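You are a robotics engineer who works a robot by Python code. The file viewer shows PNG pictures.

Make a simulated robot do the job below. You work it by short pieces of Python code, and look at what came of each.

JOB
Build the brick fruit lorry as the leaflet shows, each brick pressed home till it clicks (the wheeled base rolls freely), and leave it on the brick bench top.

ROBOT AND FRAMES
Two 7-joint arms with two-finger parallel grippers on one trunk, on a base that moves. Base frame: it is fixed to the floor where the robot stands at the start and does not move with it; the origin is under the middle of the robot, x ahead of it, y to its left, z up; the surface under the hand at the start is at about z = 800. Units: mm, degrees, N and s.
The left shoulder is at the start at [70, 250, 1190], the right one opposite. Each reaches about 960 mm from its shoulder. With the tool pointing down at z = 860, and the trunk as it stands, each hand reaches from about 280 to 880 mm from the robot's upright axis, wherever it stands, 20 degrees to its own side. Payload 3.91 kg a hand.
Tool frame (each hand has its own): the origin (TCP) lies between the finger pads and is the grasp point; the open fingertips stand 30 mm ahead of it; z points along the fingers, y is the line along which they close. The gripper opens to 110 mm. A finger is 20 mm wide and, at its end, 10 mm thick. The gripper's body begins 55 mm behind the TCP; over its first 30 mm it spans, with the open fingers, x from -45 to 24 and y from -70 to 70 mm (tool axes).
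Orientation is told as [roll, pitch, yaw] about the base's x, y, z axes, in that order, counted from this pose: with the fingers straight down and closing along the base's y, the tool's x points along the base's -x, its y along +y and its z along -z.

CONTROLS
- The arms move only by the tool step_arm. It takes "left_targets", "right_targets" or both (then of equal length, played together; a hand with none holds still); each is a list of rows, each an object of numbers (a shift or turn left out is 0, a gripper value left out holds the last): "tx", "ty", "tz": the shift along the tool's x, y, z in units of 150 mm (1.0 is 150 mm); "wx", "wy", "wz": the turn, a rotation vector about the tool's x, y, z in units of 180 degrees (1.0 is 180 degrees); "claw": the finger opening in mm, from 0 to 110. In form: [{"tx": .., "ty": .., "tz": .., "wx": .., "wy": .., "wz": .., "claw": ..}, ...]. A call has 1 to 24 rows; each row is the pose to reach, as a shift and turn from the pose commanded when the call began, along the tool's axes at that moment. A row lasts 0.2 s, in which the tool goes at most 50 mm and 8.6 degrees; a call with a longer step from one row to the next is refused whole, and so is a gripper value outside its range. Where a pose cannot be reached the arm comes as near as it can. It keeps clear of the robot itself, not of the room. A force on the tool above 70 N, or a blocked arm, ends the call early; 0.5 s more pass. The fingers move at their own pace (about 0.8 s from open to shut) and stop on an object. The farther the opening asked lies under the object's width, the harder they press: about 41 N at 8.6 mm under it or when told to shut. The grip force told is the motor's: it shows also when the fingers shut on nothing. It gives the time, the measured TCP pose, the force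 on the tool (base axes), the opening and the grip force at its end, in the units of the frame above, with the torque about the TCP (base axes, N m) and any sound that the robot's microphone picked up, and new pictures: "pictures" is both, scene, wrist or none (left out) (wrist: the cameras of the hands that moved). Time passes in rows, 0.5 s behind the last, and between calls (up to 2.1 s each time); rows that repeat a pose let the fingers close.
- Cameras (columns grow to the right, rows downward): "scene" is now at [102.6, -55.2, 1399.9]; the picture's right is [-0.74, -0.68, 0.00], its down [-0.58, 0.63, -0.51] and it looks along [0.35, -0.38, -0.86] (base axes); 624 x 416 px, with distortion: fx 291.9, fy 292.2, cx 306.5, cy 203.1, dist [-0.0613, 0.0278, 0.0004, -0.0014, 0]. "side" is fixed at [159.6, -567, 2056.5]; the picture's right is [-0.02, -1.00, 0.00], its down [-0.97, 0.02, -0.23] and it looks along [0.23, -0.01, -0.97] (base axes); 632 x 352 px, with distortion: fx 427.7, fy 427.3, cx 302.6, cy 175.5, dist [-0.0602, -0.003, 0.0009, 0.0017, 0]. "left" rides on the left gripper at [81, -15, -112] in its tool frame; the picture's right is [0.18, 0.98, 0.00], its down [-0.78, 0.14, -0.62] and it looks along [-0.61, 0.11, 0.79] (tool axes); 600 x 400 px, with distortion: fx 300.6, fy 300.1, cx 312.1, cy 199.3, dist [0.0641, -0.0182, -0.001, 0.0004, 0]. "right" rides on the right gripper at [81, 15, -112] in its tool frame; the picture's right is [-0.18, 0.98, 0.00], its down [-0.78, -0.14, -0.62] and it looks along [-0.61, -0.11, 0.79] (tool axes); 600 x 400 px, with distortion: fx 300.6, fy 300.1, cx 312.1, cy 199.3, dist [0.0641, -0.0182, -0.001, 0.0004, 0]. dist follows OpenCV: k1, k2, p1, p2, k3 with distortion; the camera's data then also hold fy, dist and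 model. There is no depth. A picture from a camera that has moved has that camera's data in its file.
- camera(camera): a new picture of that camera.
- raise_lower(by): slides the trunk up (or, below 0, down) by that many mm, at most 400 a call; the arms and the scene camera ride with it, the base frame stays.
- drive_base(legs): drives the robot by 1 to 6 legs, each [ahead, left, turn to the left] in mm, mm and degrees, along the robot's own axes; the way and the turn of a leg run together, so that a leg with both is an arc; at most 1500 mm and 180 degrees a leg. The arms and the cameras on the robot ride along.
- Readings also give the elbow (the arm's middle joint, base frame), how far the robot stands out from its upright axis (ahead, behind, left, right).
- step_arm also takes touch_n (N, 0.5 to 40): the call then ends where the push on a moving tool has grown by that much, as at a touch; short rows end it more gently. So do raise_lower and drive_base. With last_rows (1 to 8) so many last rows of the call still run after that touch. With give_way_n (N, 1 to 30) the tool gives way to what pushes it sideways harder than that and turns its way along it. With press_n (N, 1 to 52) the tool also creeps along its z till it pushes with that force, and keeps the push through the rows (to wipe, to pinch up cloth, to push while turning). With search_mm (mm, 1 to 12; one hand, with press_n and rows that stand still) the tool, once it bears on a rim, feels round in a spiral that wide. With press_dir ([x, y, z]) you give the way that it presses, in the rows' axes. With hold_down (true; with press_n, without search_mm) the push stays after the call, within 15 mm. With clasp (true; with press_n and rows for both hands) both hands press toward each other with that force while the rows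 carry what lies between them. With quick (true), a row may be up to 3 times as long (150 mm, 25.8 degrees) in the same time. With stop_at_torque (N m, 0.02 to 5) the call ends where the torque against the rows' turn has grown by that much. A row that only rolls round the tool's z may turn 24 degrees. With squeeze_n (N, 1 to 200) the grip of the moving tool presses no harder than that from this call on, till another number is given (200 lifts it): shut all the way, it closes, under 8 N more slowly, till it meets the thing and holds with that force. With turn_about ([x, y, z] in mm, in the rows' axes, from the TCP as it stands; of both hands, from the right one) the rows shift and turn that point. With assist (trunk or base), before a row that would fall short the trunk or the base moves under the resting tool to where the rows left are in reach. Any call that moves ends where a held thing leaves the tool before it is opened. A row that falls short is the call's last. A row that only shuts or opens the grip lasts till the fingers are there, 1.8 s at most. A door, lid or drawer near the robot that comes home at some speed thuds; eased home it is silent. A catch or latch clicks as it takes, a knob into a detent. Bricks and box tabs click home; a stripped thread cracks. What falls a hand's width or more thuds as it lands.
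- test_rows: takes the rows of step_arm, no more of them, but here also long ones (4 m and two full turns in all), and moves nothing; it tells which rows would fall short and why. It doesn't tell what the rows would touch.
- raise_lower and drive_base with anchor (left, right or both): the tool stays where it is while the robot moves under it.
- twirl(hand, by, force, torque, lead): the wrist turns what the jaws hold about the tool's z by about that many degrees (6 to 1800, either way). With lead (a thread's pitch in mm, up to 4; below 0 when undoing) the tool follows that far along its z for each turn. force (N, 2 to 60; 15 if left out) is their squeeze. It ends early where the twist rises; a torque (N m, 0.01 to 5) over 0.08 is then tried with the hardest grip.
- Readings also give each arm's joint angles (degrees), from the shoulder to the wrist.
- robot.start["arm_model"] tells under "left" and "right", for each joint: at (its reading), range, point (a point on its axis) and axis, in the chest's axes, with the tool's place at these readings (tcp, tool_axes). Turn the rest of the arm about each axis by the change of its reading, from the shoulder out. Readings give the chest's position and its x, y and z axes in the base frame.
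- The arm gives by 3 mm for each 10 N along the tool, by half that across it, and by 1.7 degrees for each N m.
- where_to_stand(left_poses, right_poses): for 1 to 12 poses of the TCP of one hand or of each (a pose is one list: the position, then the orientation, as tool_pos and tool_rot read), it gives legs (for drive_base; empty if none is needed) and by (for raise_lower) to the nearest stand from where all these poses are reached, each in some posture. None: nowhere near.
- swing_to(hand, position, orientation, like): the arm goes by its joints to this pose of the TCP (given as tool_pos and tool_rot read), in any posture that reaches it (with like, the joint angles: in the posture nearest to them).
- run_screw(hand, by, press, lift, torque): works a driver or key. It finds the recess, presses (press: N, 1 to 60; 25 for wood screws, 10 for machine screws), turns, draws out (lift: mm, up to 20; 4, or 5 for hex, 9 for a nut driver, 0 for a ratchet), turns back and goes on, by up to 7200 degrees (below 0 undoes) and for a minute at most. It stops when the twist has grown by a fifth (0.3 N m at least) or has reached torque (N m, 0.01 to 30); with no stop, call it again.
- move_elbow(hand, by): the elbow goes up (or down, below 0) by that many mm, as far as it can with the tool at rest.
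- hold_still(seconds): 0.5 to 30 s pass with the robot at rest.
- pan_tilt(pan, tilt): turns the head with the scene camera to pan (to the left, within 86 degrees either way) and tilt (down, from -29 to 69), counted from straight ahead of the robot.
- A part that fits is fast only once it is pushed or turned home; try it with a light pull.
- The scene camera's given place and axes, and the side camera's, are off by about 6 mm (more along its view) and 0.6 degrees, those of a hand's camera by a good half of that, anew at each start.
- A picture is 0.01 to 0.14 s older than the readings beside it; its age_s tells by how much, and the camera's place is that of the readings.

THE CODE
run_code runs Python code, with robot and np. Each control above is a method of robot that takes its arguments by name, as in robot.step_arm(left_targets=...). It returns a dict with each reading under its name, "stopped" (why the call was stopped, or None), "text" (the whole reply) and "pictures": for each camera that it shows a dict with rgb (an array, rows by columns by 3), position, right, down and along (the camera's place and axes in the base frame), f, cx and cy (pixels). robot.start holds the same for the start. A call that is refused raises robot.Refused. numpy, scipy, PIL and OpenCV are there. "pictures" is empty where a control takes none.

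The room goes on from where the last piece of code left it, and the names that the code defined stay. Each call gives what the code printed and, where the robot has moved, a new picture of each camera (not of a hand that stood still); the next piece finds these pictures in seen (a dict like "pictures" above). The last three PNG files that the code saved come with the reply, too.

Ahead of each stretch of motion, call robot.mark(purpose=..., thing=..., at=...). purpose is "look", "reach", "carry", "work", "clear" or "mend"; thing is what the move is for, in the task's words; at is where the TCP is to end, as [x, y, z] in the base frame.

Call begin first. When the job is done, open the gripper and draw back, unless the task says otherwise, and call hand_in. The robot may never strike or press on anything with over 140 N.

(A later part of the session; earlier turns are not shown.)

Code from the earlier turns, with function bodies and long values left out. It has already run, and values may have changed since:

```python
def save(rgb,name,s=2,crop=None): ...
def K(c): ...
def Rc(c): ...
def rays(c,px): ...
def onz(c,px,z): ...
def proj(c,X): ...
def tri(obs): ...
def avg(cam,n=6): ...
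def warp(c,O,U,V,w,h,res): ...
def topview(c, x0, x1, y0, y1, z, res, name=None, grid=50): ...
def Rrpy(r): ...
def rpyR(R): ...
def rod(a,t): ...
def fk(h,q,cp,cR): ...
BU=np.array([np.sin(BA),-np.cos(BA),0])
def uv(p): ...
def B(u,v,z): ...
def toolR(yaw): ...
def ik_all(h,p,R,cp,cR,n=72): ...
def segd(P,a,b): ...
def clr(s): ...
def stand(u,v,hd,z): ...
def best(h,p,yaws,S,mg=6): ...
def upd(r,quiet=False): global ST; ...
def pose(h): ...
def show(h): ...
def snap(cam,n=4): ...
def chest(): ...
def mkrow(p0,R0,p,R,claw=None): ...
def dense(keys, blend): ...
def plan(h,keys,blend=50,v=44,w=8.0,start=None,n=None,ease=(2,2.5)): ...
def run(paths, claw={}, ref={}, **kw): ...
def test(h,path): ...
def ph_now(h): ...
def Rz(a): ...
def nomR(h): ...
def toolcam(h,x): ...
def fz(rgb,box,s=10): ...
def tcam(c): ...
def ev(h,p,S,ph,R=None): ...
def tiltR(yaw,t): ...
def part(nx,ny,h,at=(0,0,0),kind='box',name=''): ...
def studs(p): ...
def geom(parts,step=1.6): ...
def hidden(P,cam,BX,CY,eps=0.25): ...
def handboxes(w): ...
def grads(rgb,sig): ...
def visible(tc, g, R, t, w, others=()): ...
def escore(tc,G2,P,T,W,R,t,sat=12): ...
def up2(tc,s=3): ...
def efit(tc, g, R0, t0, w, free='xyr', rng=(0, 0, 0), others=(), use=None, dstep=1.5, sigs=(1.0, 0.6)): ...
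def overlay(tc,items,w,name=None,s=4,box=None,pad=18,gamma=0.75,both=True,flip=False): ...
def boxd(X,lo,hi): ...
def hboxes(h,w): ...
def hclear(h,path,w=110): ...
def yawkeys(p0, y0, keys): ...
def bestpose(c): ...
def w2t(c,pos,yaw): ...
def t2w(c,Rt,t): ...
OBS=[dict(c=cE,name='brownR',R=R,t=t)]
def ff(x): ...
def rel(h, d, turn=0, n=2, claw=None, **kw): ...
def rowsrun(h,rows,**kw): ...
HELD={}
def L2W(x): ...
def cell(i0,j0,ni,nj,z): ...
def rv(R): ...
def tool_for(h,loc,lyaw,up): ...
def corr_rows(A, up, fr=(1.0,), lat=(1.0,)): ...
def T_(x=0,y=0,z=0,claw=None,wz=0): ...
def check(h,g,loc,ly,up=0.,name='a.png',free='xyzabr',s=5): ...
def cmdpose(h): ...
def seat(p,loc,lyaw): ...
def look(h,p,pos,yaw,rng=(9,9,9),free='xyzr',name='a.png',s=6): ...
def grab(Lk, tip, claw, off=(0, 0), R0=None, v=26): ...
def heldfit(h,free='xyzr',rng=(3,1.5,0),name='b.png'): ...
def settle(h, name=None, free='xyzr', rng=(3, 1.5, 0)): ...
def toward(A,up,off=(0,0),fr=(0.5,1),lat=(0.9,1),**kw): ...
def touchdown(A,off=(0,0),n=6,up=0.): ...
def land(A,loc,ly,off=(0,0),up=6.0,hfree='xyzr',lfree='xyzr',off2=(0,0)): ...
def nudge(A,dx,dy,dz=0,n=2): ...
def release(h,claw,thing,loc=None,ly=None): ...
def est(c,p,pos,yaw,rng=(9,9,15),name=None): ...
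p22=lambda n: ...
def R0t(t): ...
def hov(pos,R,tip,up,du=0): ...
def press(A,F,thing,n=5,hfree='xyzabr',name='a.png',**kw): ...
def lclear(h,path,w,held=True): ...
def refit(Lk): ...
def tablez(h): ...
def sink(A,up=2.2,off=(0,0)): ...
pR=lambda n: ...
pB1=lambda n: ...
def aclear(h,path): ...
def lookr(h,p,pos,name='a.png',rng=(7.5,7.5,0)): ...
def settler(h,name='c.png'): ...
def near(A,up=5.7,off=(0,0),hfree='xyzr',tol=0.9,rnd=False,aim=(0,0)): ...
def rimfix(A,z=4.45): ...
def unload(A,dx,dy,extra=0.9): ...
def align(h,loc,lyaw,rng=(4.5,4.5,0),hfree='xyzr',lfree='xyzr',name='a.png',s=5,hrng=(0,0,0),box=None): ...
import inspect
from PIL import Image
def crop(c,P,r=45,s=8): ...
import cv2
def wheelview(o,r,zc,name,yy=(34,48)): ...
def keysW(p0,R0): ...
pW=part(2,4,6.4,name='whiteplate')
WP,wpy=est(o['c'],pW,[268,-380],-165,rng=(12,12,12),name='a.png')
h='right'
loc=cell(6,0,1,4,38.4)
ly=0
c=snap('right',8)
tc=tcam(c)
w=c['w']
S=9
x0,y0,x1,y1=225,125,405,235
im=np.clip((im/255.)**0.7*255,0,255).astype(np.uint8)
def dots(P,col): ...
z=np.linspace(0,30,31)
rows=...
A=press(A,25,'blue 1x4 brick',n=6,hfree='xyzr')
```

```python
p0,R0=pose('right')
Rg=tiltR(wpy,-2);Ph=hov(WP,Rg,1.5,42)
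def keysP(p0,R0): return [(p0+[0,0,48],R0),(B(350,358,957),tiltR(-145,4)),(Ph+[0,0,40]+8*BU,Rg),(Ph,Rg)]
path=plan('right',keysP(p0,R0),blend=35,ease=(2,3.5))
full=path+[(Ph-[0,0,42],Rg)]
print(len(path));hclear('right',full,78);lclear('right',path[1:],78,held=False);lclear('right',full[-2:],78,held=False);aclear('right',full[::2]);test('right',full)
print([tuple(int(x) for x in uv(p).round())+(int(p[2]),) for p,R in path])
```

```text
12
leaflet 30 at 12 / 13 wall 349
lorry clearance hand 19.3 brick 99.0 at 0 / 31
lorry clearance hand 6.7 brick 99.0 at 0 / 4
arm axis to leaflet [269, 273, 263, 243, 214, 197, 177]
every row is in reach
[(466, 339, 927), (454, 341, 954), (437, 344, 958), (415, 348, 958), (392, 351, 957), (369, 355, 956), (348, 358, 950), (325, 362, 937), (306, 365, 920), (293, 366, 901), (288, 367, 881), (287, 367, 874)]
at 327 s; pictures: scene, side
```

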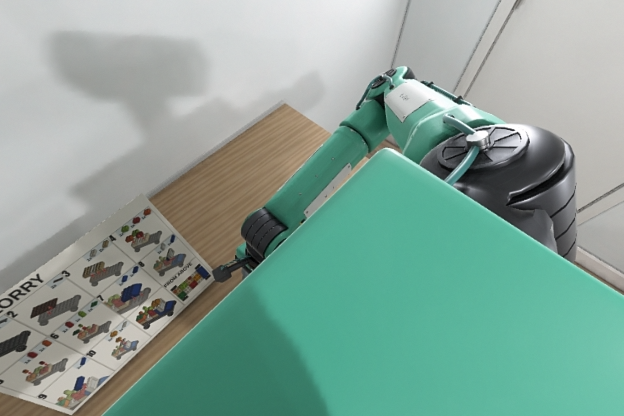

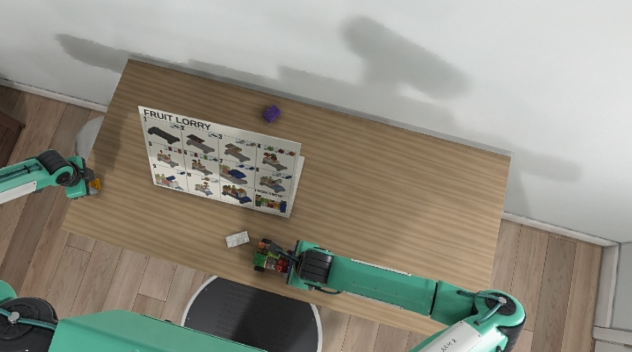

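```python
release('right',78,'blue 1x4 brick',loc,ly)
p0,R0=pose('right')
path=plan('right',keysP(p0,R0),blend=35,ease=(2,3.5))
robot.mark(purpose='reach',thing='white 2x4 plate',at=Ph.round().tolist())
r=run({'right':path})
Lk=look('right',pW,WP,wpy)
print(tablez('right') if False else '')
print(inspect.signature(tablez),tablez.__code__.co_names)
```

```text
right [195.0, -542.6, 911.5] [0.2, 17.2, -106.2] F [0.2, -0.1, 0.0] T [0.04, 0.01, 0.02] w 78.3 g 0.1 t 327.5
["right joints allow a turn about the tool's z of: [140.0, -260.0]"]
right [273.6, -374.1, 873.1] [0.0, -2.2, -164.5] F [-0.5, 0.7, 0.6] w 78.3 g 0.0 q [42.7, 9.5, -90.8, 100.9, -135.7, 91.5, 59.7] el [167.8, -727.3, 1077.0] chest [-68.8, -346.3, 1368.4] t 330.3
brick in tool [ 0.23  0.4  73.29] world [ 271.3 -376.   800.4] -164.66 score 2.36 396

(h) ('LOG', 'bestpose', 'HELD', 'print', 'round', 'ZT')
at 330 s; pictures: scene, right, side, a.png
```

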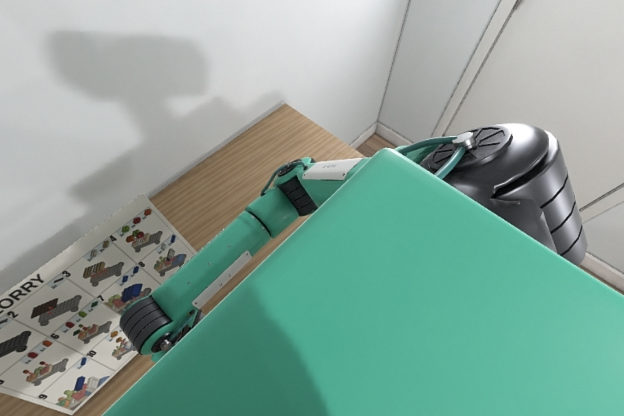

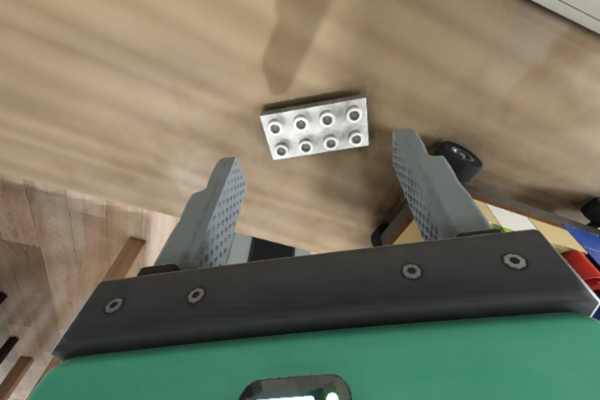

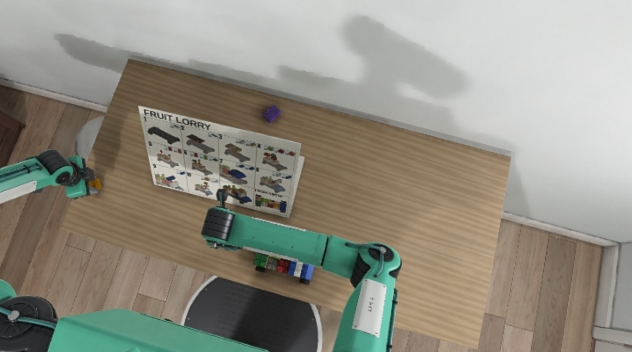

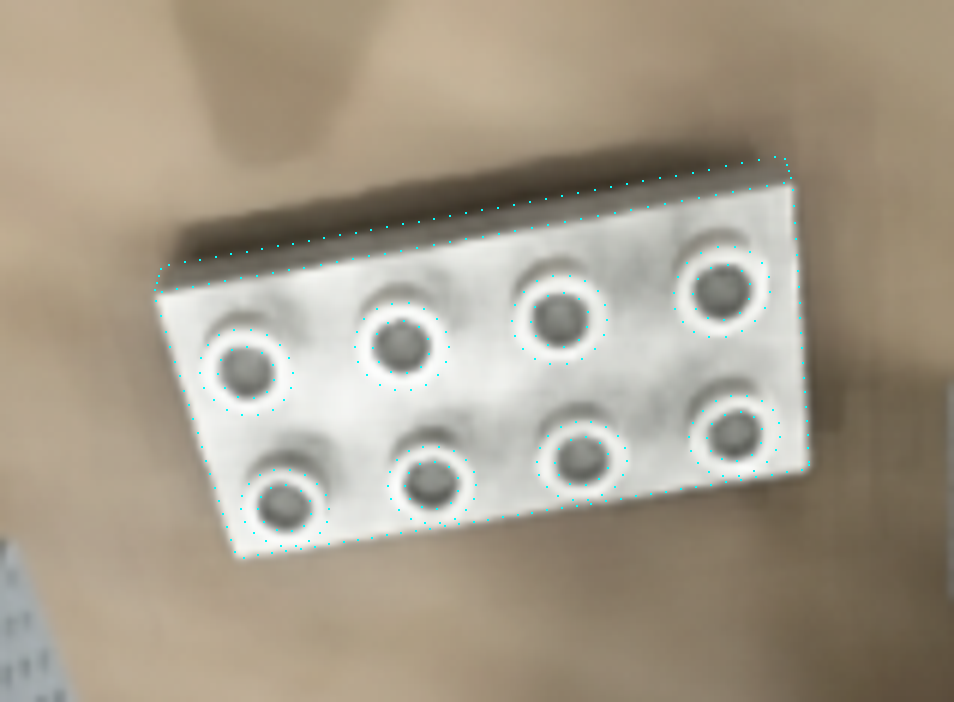

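```python
r=grab(Lk,1.1,50,R0=R0t(-2))
settle('right',name='a.png')
H=HELD['right'];print('fingertip in brick frame',(H['R'].T@(np.array([0,0,30.])-H['t'])).round(2))
```

```text
leaflet 30 at 3 / 4 wall 350
right [270.6, -376.5, 833.3] [0.0, -1.7, -164.6] F [0.0, 0.8, -0.4] T [-0.02, 0.0, 0.0] w 62.7 g 40.7 t 331.9
held [ 1.270e+00 -3.000e-02  3.164e+01] moved [ 1.24 -0.03  0.54] [ 0.01 -0.32  0.18] 2.24 361
fingertip in brick frame [1.23 0.04 1.68]
at 332 s; pictures: scene, right, side, a.png
```

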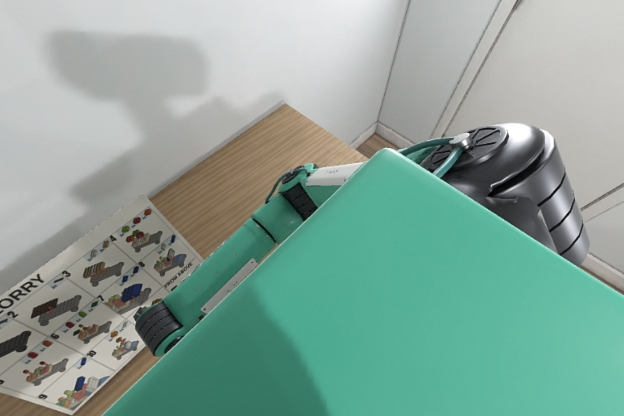

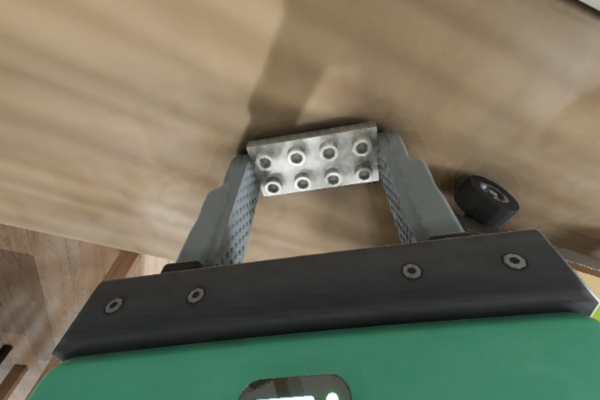

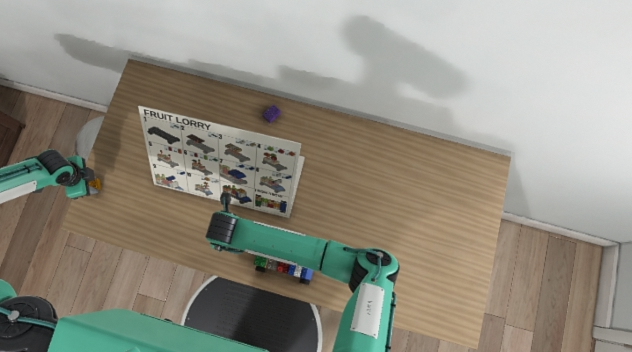

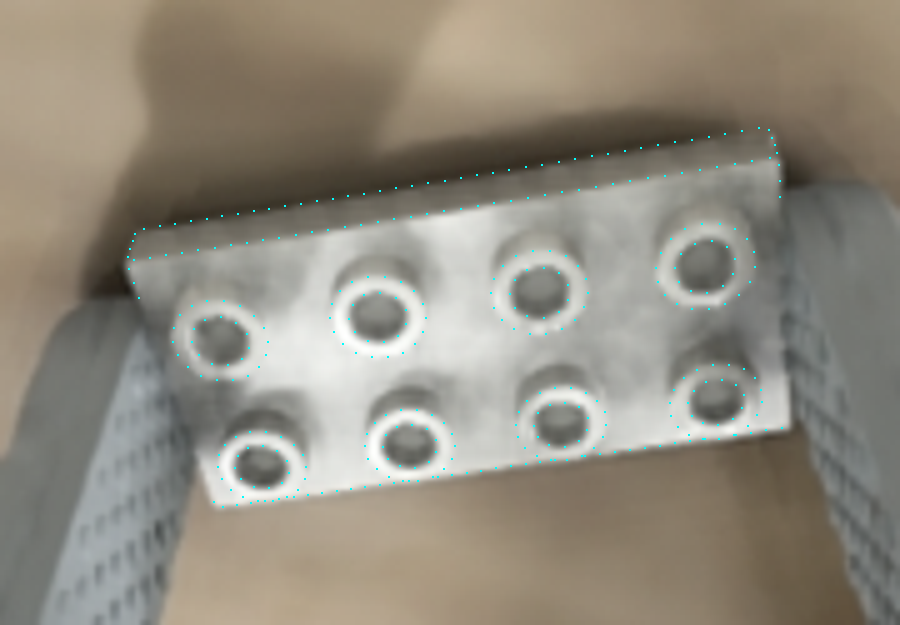

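```python
h='right';loc=cell(6,0,2,4,57.6);ly=0
p0,R0=pose(h)
Pt,Rt=tool_for(h,loc,ly,13)
keys=[(p0+[0,0,60]-3*BU,R0),(B(305,362,945),tiltR(-152,-2)),(np.r_[Pt[:2],953]-25*BU,Rt),(Pt,Rt)]
path=plan(h,keys,blend=30,ease=(2,4))
print(len(path));hclear(h,path,64);lclear(h,path,62)
print([tuple(int(x) for x in uv(p).round())+(int(p[2]),) for p,R in path])
robot.mark(purpose='carry',thing='white 2x4 plate',at=tool_for(h,loc,ly,0)[0].round().tolist())
r=run({h:path})
A=align(h,loc,ly,rng=(6,6,0),box=(160,0,480,260))
```

```text
12
leaflet 41 at 0 / 12 wall 352
lorry clearance hand 10.2 brick 8.5 at 33 / 34
[(286, 364, 849), (286, 364, 888), (296, 363, 923), (316, 360, 942), (338, 357, 946), (363, 353, 948), (387, 348, 949), (412, 344, 951), (432, 341, 951), (449, 339, 948), (464, 339, 938), (469, 339, 934)]
["right joints allow a turn about the tool's z of: [210.0, -210.0]"]
right [196.2, -543.6, 933.5] [-0.2, -1.8, -106.3] F [0.8, 0.5, 0.2] w 62.8 g 41.2 q [56.3, 36.6, -102.5, 128.5, -131.5, 85.0, 7.4] el [124.0, -901.1, 1182.0] chest [-68.7, -347.5, 1367.6] t 334.7
held [ 1.21 -0.09 31.73] moved [-0.06 -0.05  0.09] [-0.    0.   -0.09] 2.32 361
lorry [ 203.4 -515.5  832.8] -106.48 shift(l) [ 1.8 -0.7  0.2] 1.7 800
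brick off target (lorry axes) [-2.83  0.39 11.29] yaw 0.04
at 335 s; pictures: scene, right, side, a.png
```

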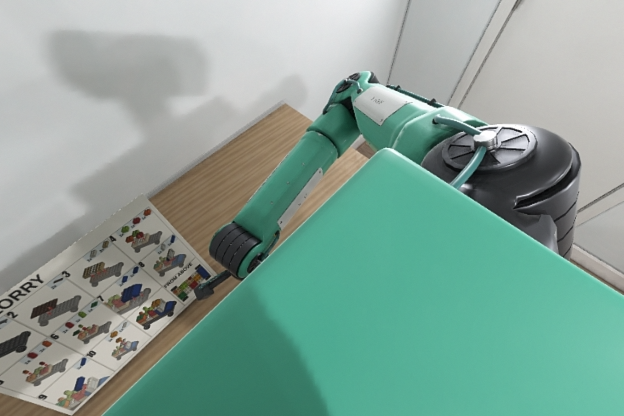

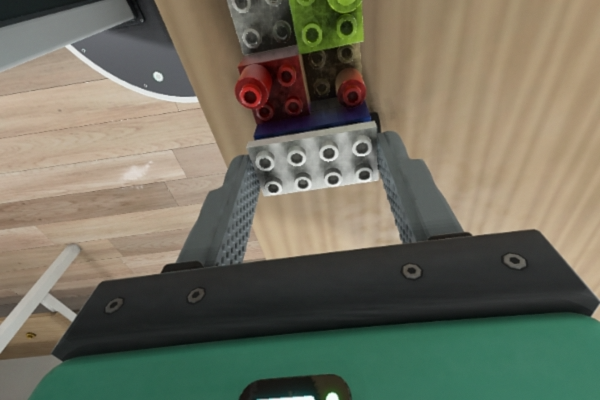

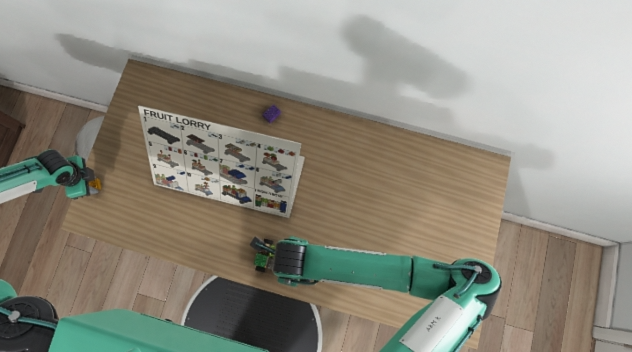

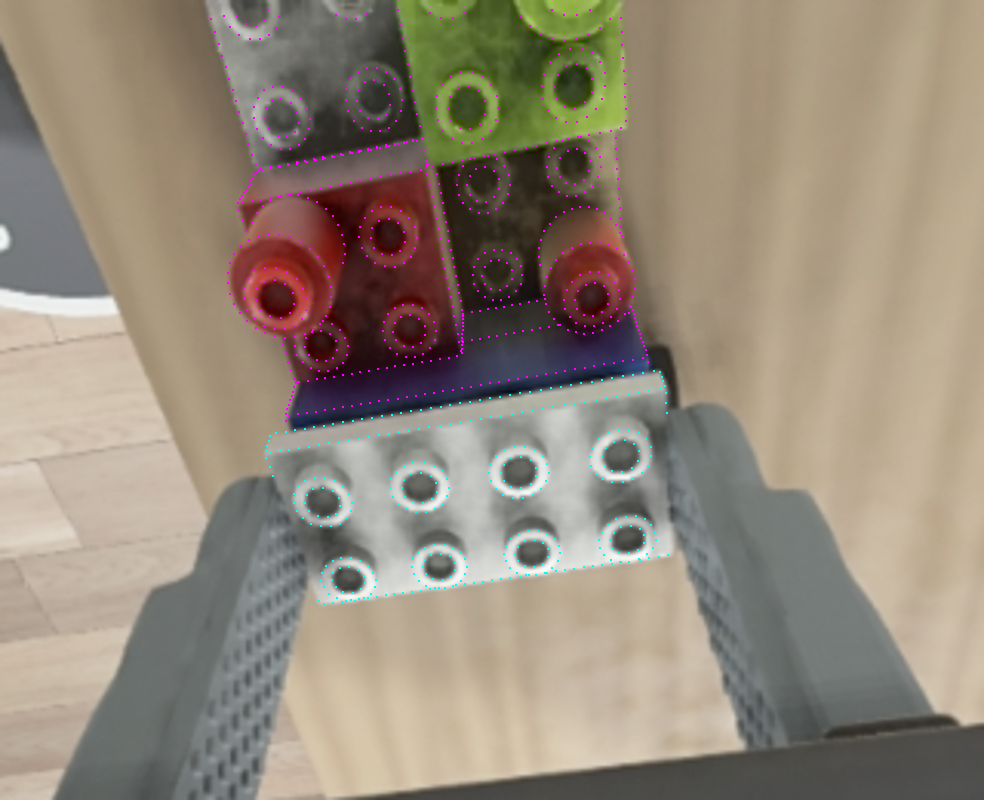

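```python
r=toward(A,6.0,(0.3,0.1),fr=(0.4,0.8,1),lat=(0.7,0.95,1))
A=align(h,loc,ly,rng=(0,0,0),box=(200,20,440,240))
```

```text
right [195.0, -547.2, 928.1] [-0.4, -1.8, -106.4] F [0.6, 0.5, 0.4] T [-0.02, -0.01, -0.03] w 62.8 g 40.6 t 335.5
held [ 1.23 -0.08 31.73] moved [0.02 0.01 0.  ] [-0.    0.   -0.04] 2.31 361
lorry [ 203.9 -515.7  832.6] -106.43 shift(l) [0.1 0.6 0. ] 1.73 777
brick off target (lorry axes) [0.25 0.49 6.27] yaw -0.11
at 336 s; pictures: scene, right, side, a.png
```

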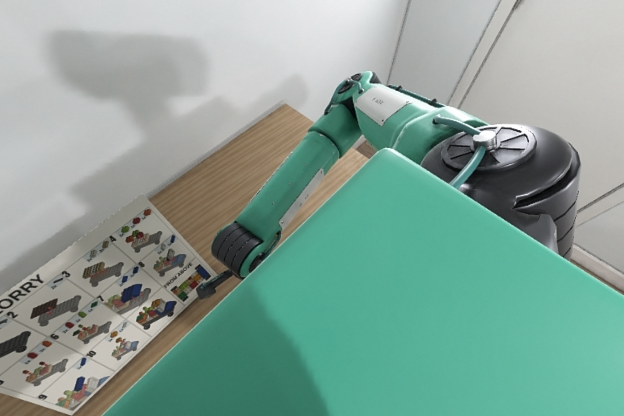

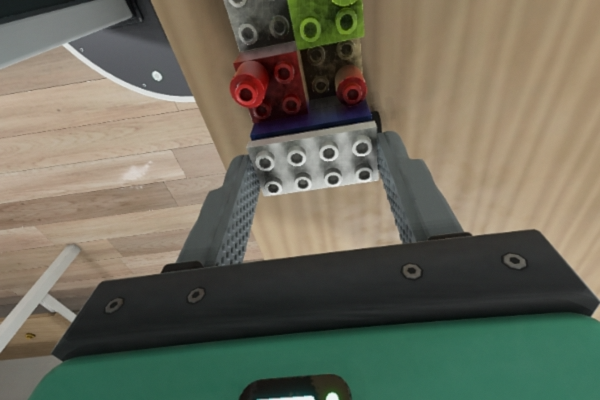

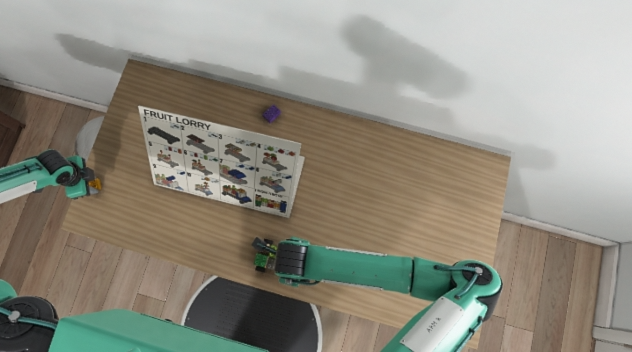

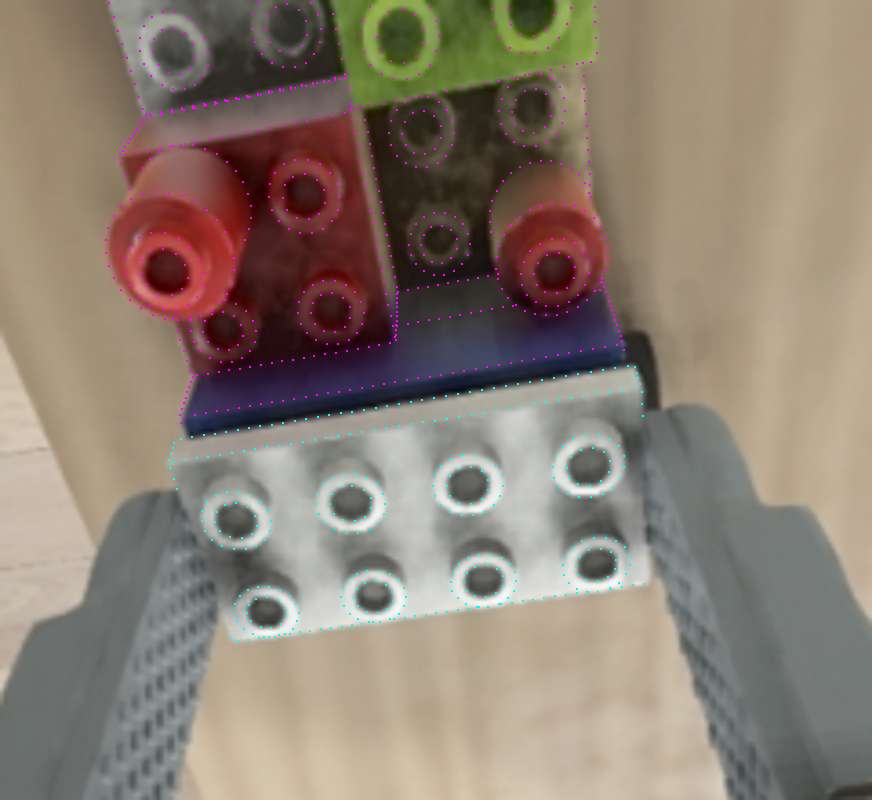

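```python
r=sink(A,2.5,off=(0.25,0.1))
A=align(h,loc,ly,rng=(0,0,0),name=None)
```

```text
right [195.3, -547.2, 925.4] [-0.3, -1.8, -106.4] F [0.0, 0.0, 3.0] T [-0.02, -0.04, -0.02] w 62.8 g 40.6 t 336.6
held [ 1.22 -0.08 31.74] moved [-0.01 -0.01  0.01] [-0.    0.   -0.05] 2.29 361
lorry [ 203.7 -515.9  832.2] -106.46 shift(l) [ 0.3 -0.2 -0.4] 1.71 775
brick off target (lorry axes) [0.56 0.77 3.9 ] yaw -0.05
at 337 s; pictures: scene, side
```

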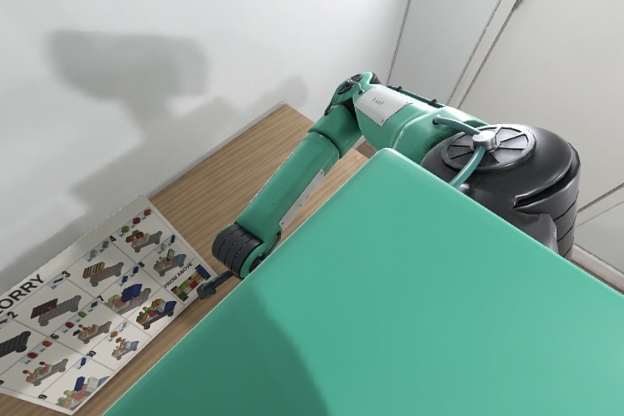

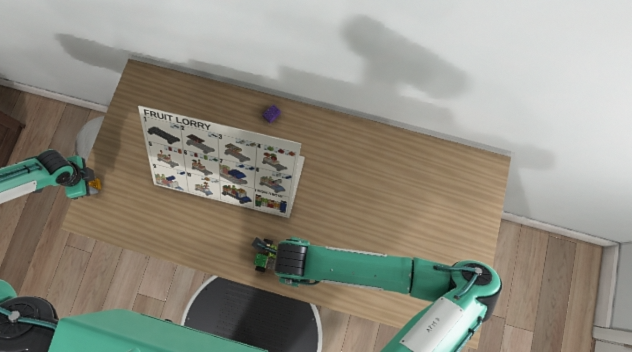

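```python
r=nudge(A,-0.1,-1.3,-0.9,n=3)
A=align(h,loc,ly,rng=(0,0,0),name=None)
```

```text
right [195.2, -547.1, 925.3] [0.0, -1.7, -106.4] F [-0.5, -0.6, 5.0] T [-0.05, -0.12, 0.0] w 62.8 g 41.4 t 337.3
held [ 1.18 -0.08 31.8 ] moved [-0.03  0.    0.06] [-0.    0.   -0.05] 2.31 361
lorry [ 203.9 -515.8  832.1] -106.51 shift(l) [-0.2  0.2 -0.5] 1.73 777
brick off target (lorry axes) [0.59 0.76 3.76] yaw 0.0
at 337 s; pictures: scene, side
```

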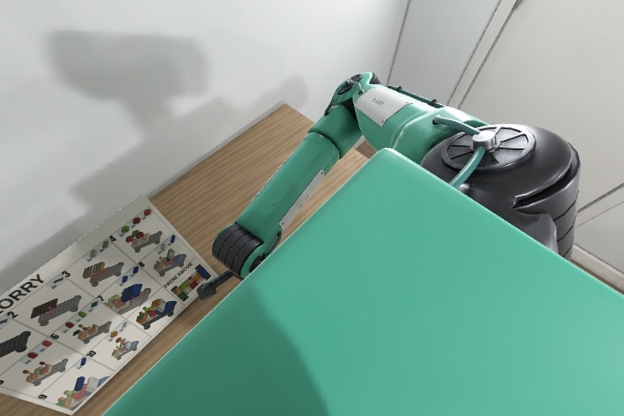

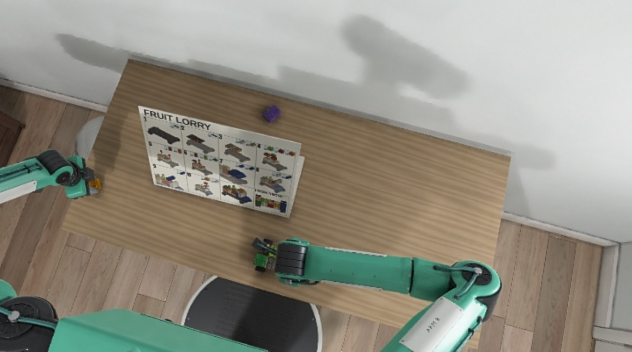

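```python
r=nudge(A,0,-1.3,0,n=3)
A=align(h,loc,ly,rng=(0,0,0),name=None)
```

```text
right [193.3, -547.7, 924.8] [0.0, -1.8, -106.4] F [3.2, -1.5, 4.0] T [-0.03, -0.11, 0.05] w 62.8 g 41.4 t 338.4
held [ 1.18 -0.07 31.8 ] moved [ 0.    0.   -0.01] [-0.    0.   -0.04] 2.29 361
lorry [ 202.2 -516.9  832.3] -106.61 shift(l) [ 1.5 -1.3 -0.3] 1.76 775
brick off target (lorry axes) [0.24 0.02 2.94] yaw 0.08
at 338 s; pictures: scene, side
```

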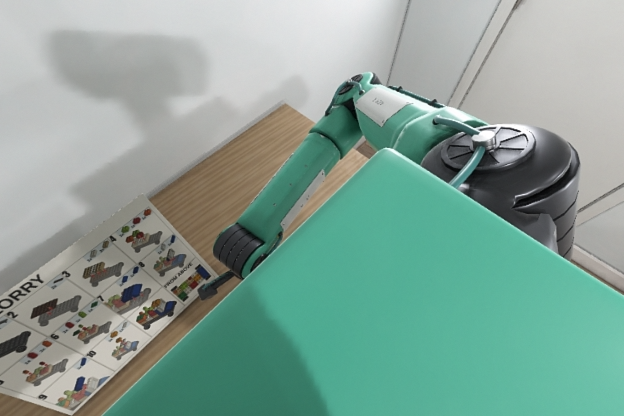

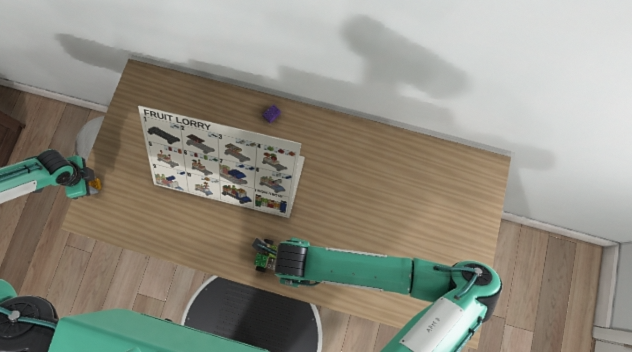

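```python
A=press(A,38,'white 2x4 plate',n=5,hfree='xyzabr');print(A['click'])
```

```text
['heard: click']
right [194.8, -545.3, 919.4] [0.1, -1.6, -106.3] F [3.4, -1.0, 35.2] T [0.0, -0.07, -0.04] w 62.7 g 40.8 t 339.6
held [ 0.88 -0.16 30.47] moved [-0.31 -0.09 -1.33] [ 0.55 -0.63  0.03] 2.26 323
lorry [ 203.3 -514.6  832.2] -106.46 shift(l) [-2.5  0.4 -0.4] 1.77 737
brick off target (lorry axes) [ 0.43 -0.01 -0.24] yaw -0.11
True
at 340 s; pictures: scene, right, side, a.png
```

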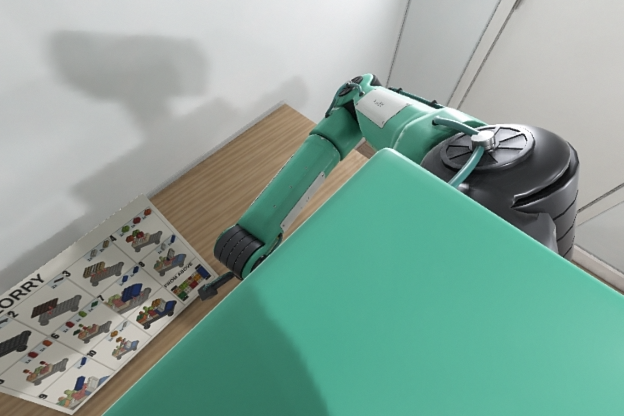

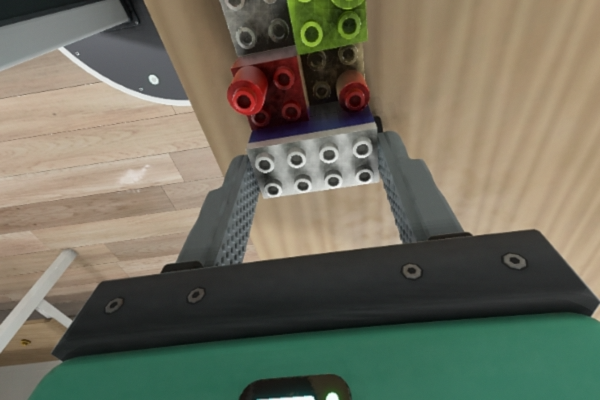

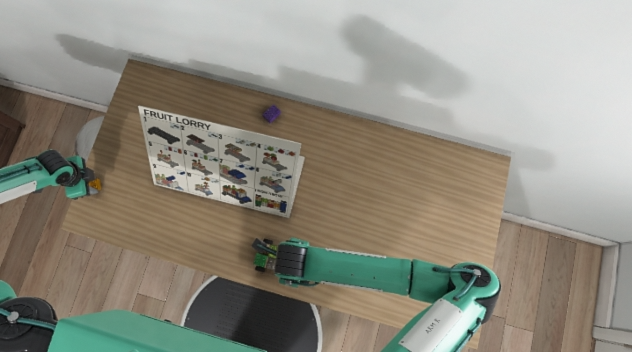

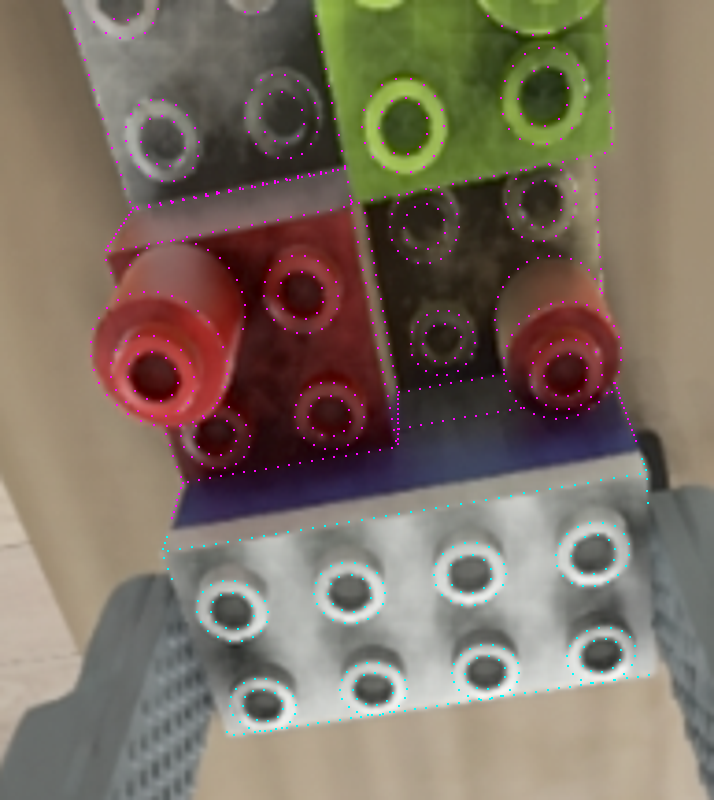

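```python
release('right',80,'white 2x4 plate',loc,ly)
p0,R0=pose('right')
Pe=B(720,345,985)
path=plan('right',[(p0+[0,0,45],R0),(Pe,toolR(-100))],blend=40,ease=(2,3))
lclear('right',path,80,held=False);hclear('right',path,80)
robot.mark(purpose='clear',thing='white 2x4 plate',at=Pe.round().tolist())
r=run({'right':path})
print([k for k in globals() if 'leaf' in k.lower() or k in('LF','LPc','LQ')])
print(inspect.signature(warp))
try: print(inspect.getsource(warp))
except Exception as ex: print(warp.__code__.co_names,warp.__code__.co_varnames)
```

```text
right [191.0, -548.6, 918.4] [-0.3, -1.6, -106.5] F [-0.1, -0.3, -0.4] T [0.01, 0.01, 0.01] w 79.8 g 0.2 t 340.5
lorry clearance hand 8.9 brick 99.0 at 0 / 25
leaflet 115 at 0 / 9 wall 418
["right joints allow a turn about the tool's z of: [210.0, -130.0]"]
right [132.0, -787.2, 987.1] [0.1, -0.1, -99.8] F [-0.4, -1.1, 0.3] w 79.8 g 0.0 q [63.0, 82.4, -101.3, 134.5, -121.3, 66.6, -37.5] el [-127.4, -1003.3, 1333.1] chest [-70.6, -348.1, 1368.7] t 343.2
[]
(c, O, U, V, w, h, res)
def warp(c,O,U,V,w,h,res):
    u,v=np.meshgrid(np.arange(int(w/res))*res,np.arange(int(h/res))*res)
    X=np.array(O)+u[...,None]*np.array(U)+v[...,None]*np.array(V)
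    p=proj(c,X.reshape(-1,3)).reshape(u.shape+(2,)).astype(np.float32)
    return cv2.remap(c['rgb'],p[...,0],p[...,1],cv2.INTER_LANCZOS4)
at 343 s; pictures: scene, right, side
```

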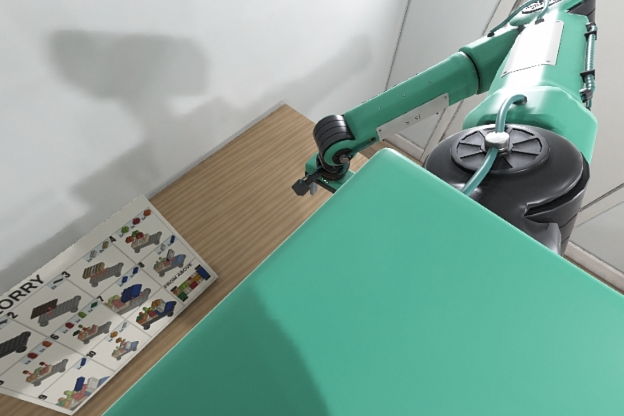

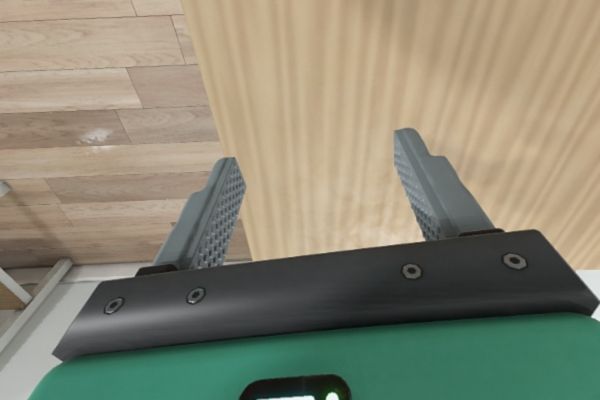

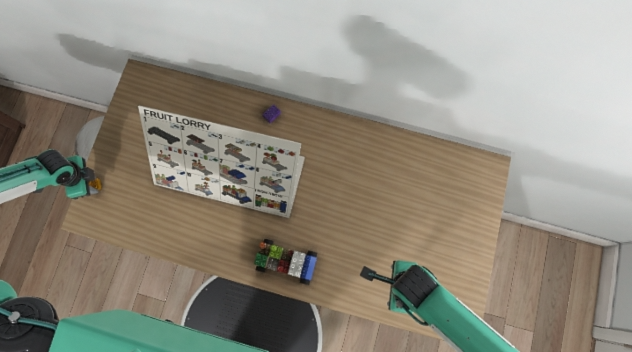

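```python
O=B(0,602,1068);Vd=(B(0,453,804)-O);Lh=np.linalg.norm(Vd);Vd/=Lh
pics={n:globals()[n] for n in ['cA','cB','cC','cD','cE','cF','cG','cH','cL0','cRed','cOR','cT','cB2','c1','c2','lc','rc','sc']}
for k,o in enumerate(OBS): pics['o%d'%k]=o['c']
def score(c,u,v):
    P=O+u*BU+v*Vd;out=[]
    for du,dv in((0,0),(-45,-35),(45,35),(-45,35),(45,-35)):
        Q=P+du*BU+dv*Vd;d=np.dot(Q-c['position'],c['along'])
        if d<20: return 0
        x=(Q-c['position'])@np.array([c['right'],c['down']]).T/d
        if abs(x[0])>1.05 or abs(x[1])>0.7: return 0
        p=proj(c,Q[None])[0]
        if not(0<p[0]<c['rgb'].shape[1] and 0<p[1]<(c['rgb'].shape[0] if c['rgb'].shape[1]!=600 else 245)): return 0
    a=proj(c,np.array([P,P+BU,P+Vd]));return abs(np.cross(a[1]-a[0],a[2]-a[0]))**0.5
W=Image.new('RGB',(1650,1000))
for j,u in enumerate((158,262,366)):
    L=sorted(((score(c,u,258),n) for n,c in pics.items() if 'position' in c),reverse=True)[:2];print(u,L)
    for i,(s_,n) in enumerate(L):
        if s_>0:
            im=warp(pics[n],O+(u-55)*BU+205*Vd,BU,Vd,110,100,0.2);W.paste(Image.fromarray(np.clip(im,0,255).astype(np.uint8)),(550*j,500*i))
W.save('b.png')
```

```text
158 [(np.float64(0.9255013762340416), 'rc'), (np.float64(0.46030838341410624), 'cA')]
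262 [(np.float64(1.2381191218989471), 'o84'), (np.float64(1.2271331902194944), 'o82')]
366 [(np.float64(1.078070028168052), 'o75'), (np.float64(1.078070028168052), 'o74')]
at 343 s; pictures: b.png
```

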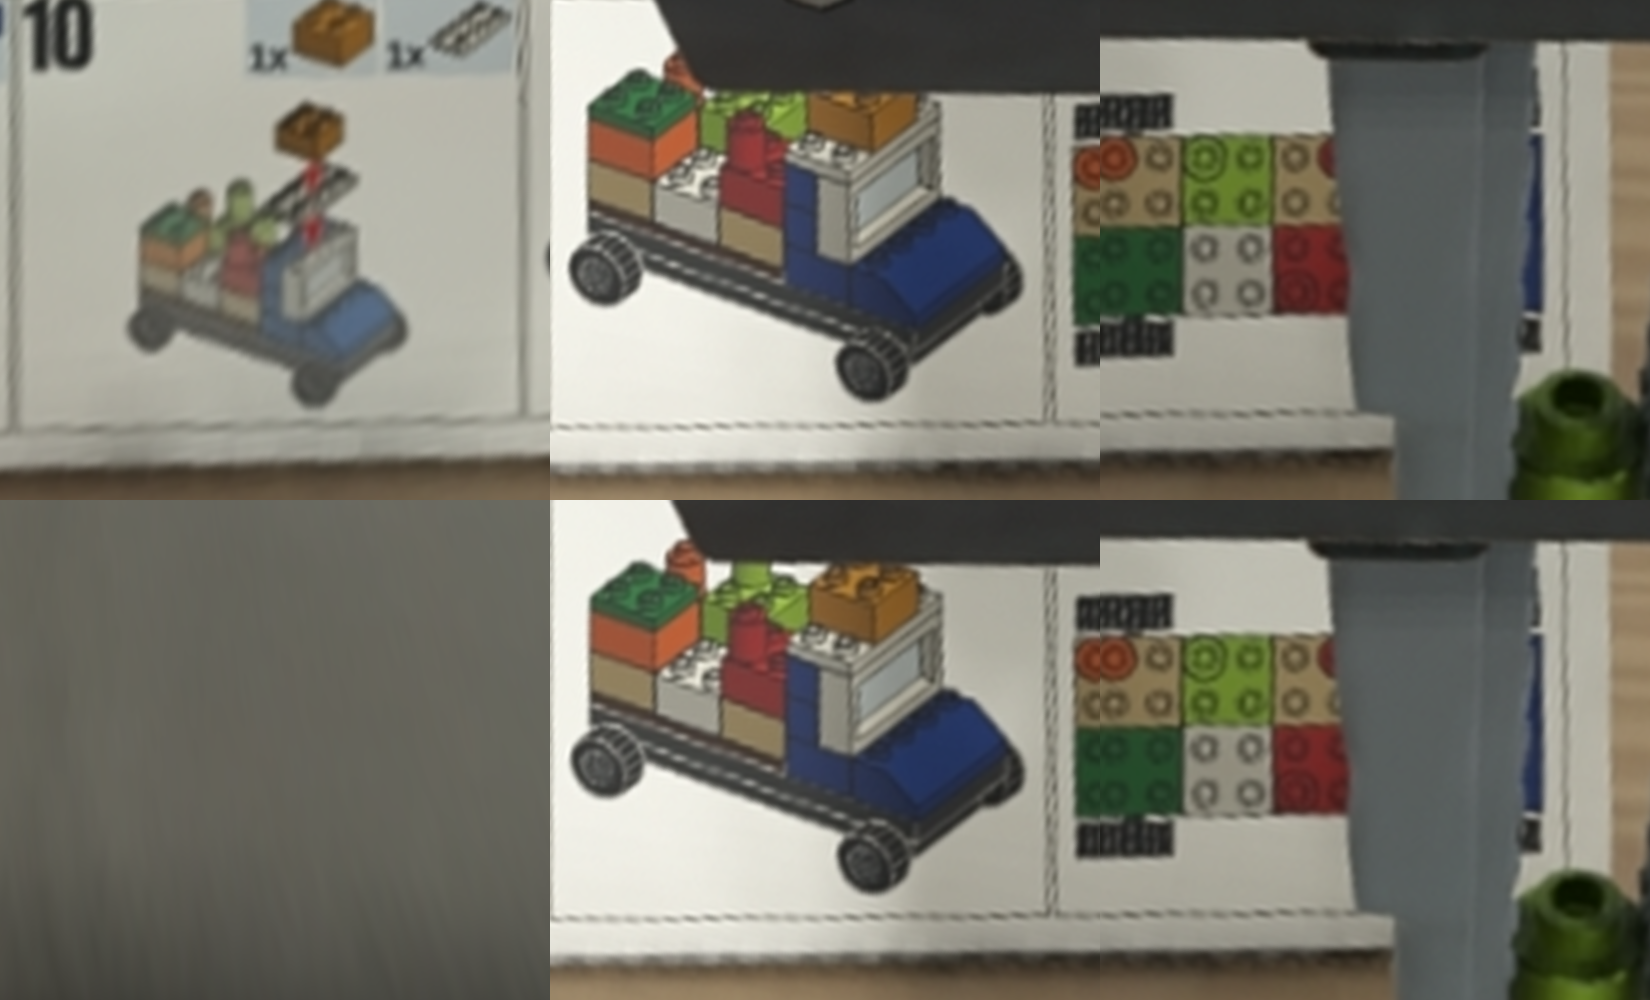

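```python
h='left';loc=cell(6,1,2,2,64);ly=90
p0,R0=pose(h)
Pt,Rt=tool_for(h,loc,ly,13)
keys=[(p0+[0,0,50]+5*BU,R0),(B(80,365,945),toolR(-50)),(np.r_[Pt[:2],966]-90*BU,Rt),(np.r_[Pt[:2],963]-15*BU,Rt),(Pt,Rt)]
path=plan(h,keys,blend=40,ease=(2,4.5))
print(len(path));hclear(h,path,32);lclear(h,path,31);aclear(h,path[::3]);test(h,path)
print([tuple(int(x) for x in uv(p).round())+(int(p[2]),) for p,R in path])
```

```text
19
leaflet 86 at 5 / 19 wall 348
lorry clearance hand 15.4 brick 8.5 at 54 / 55
arm axis to leaflet [240, 214, 230, 250, 225, 195, 193]
every row is in reach
[(-179, 406, 854), (-163, 404, 886), (-122, 397, 899), (-80, 391, 909), (-38, 384, 918), (5, 377, 928), (47, 370, 937), (89, 364, 944), (133, 360, 948), (176, 356, 951), (220, 352, 954), (263, 348, 957), (307, 344, 960), (350, 340, 963), (394, 337, 965), (429, 337, 963), (454, 337, 959), (466, 337, 950), (470, 337, 946)]
at 343 s; pictures: scene, side
```

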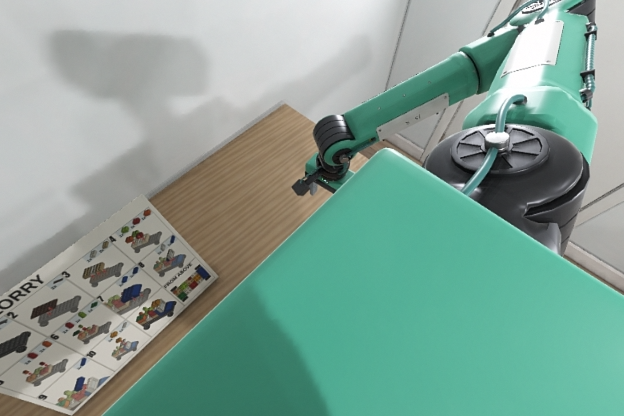

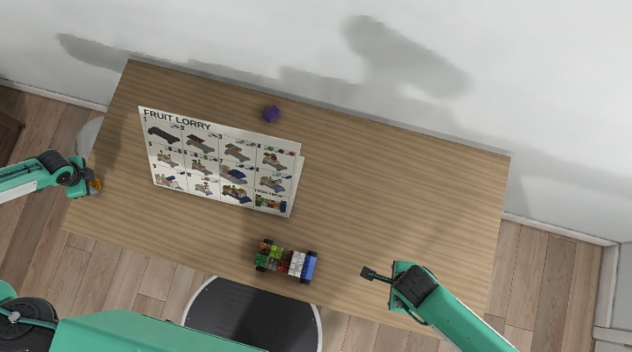

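```python
robot.mark(purpose='carry',thing='yellow 2x2 brick',at=tool_for(h,loc,ly,0)[0].round().tolist())
r=run({h:path})
A=align(h,loc,ly,rng=(6,6,0),box=(180,0,520,240))
```

```text
["left joints allow a turn about the tool's z of: [300.0, -100.0]"]
left [190.3, -545.4, 942.1] [-0.1, -0.2, -16.4] F [0.1, 0.6, 0.7] w 30.4 g 41.4 q [45.1, 3.0, -90.0, 106.7, 45.6, -99.6, 99.9] el [339.0, -208.6, 1086.5] chest [-69.6, -350.5, 1367.4] t 348.0
held [-1.25  0.19 37.44] moved [-0.43  0.17  0.74] [-0.   -0.   -0.24] 1.9 202
lorry [ 201.6 -517.9  832.5] -106.74 shift(l) [ 3.7 -0.7 -0.1] 1.66 1942
brick off target (lorry axes) [-2.89 -1.92  6.83] yaw 0.39
at 348 s; pictures: scene, left, side, a.png
```

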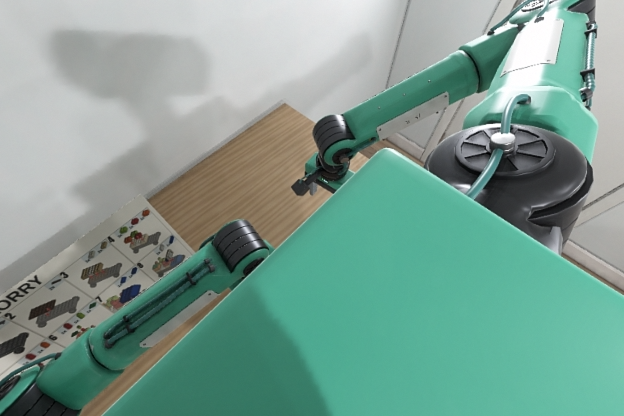

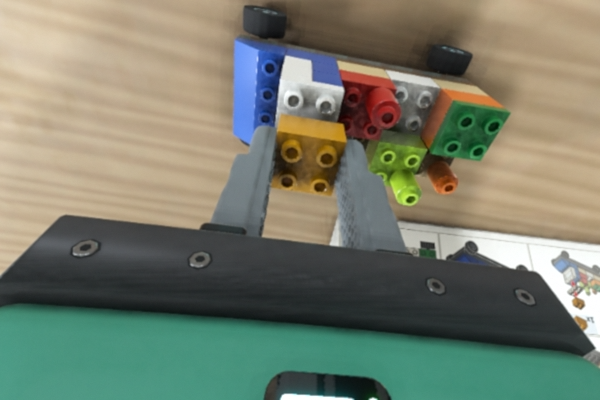

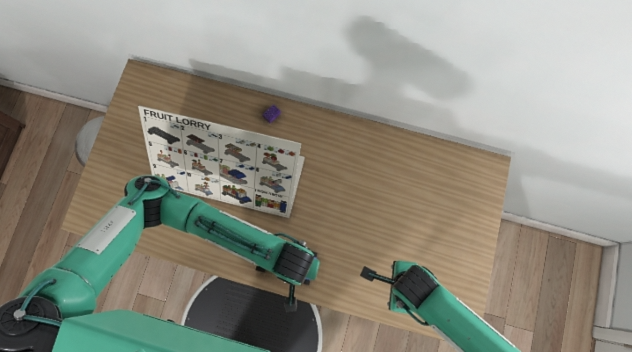

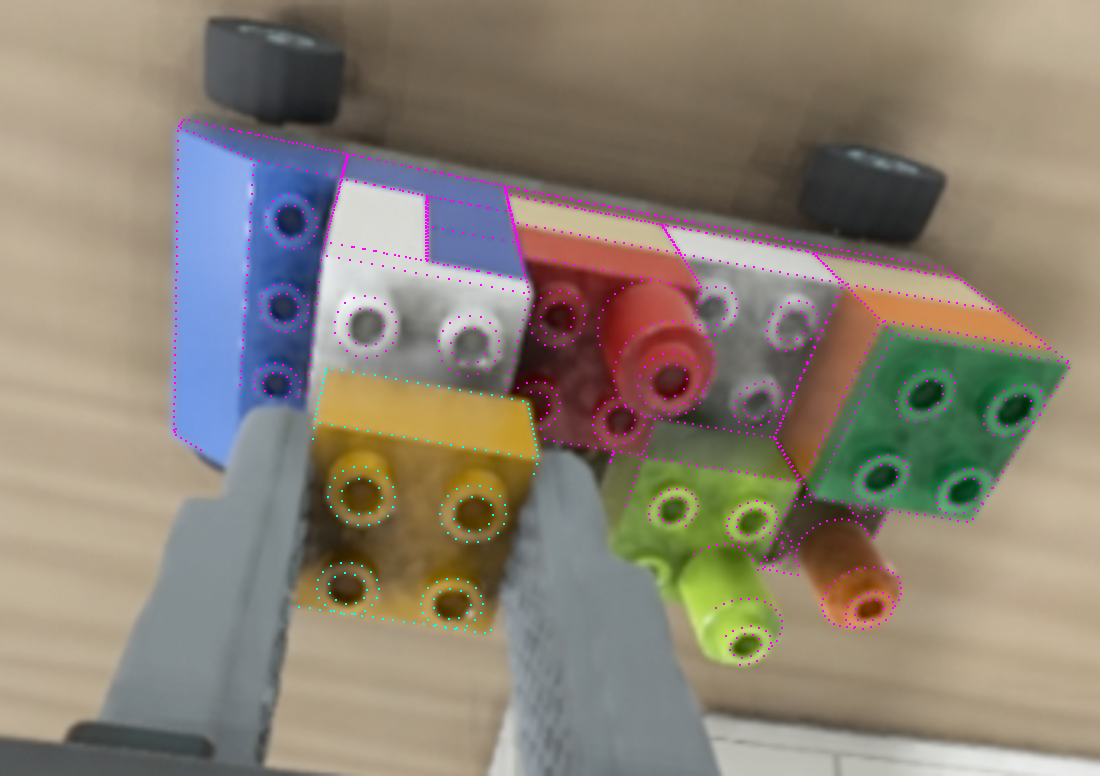

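```python
H=HELD[h];H['t']=np.array([-0.85,0.1,36.8])
A=align(h,loc,ly,rng=(0,0,0),hfree='xyr',name=None)
r=toward(A,5.9,(0,0),fr=(0.1,0.6,1),lat=(0.6,0.95,1))
A=align(h,loc,ly,rng=(0,0,0),hfree='xyr',name=None)
```

```text
held [-0.91  0.13 36.8 ] moved [-0.06  0.03 -0.  ] [-0.   -0.   -0.28] 1.9 201
lorry [ 201.6 -517.9  832.5] -106.74 shift(l) [-0.   0.  -0.1] 1.67 1942
brick off target (lorry axes) [-2.82 -2.27  7.47] yaw 0.43
left [192.4, -548.9, 938.3] [0.1, -0.1, -16.9] F [0.0, 0.3, 0.2] T [-0.02, -0.01, 0.01] w 30.4 g 41.3 t 348.8
held [-0.9   0.06 36.8 ] moved [ 0.01 -0.07  0.  ] [-0.   -0.   -0.36] 1.94 201
lorry [ 201.3 -517.6  832.5] -106.69 shift(l) [-0.2 -0.4 -0.1] 1.69 1999
brick off target (lorry axes) [-0.02  0.42  5.05] yaw 0.02
at 349 s; pictures: scene, left, side
```

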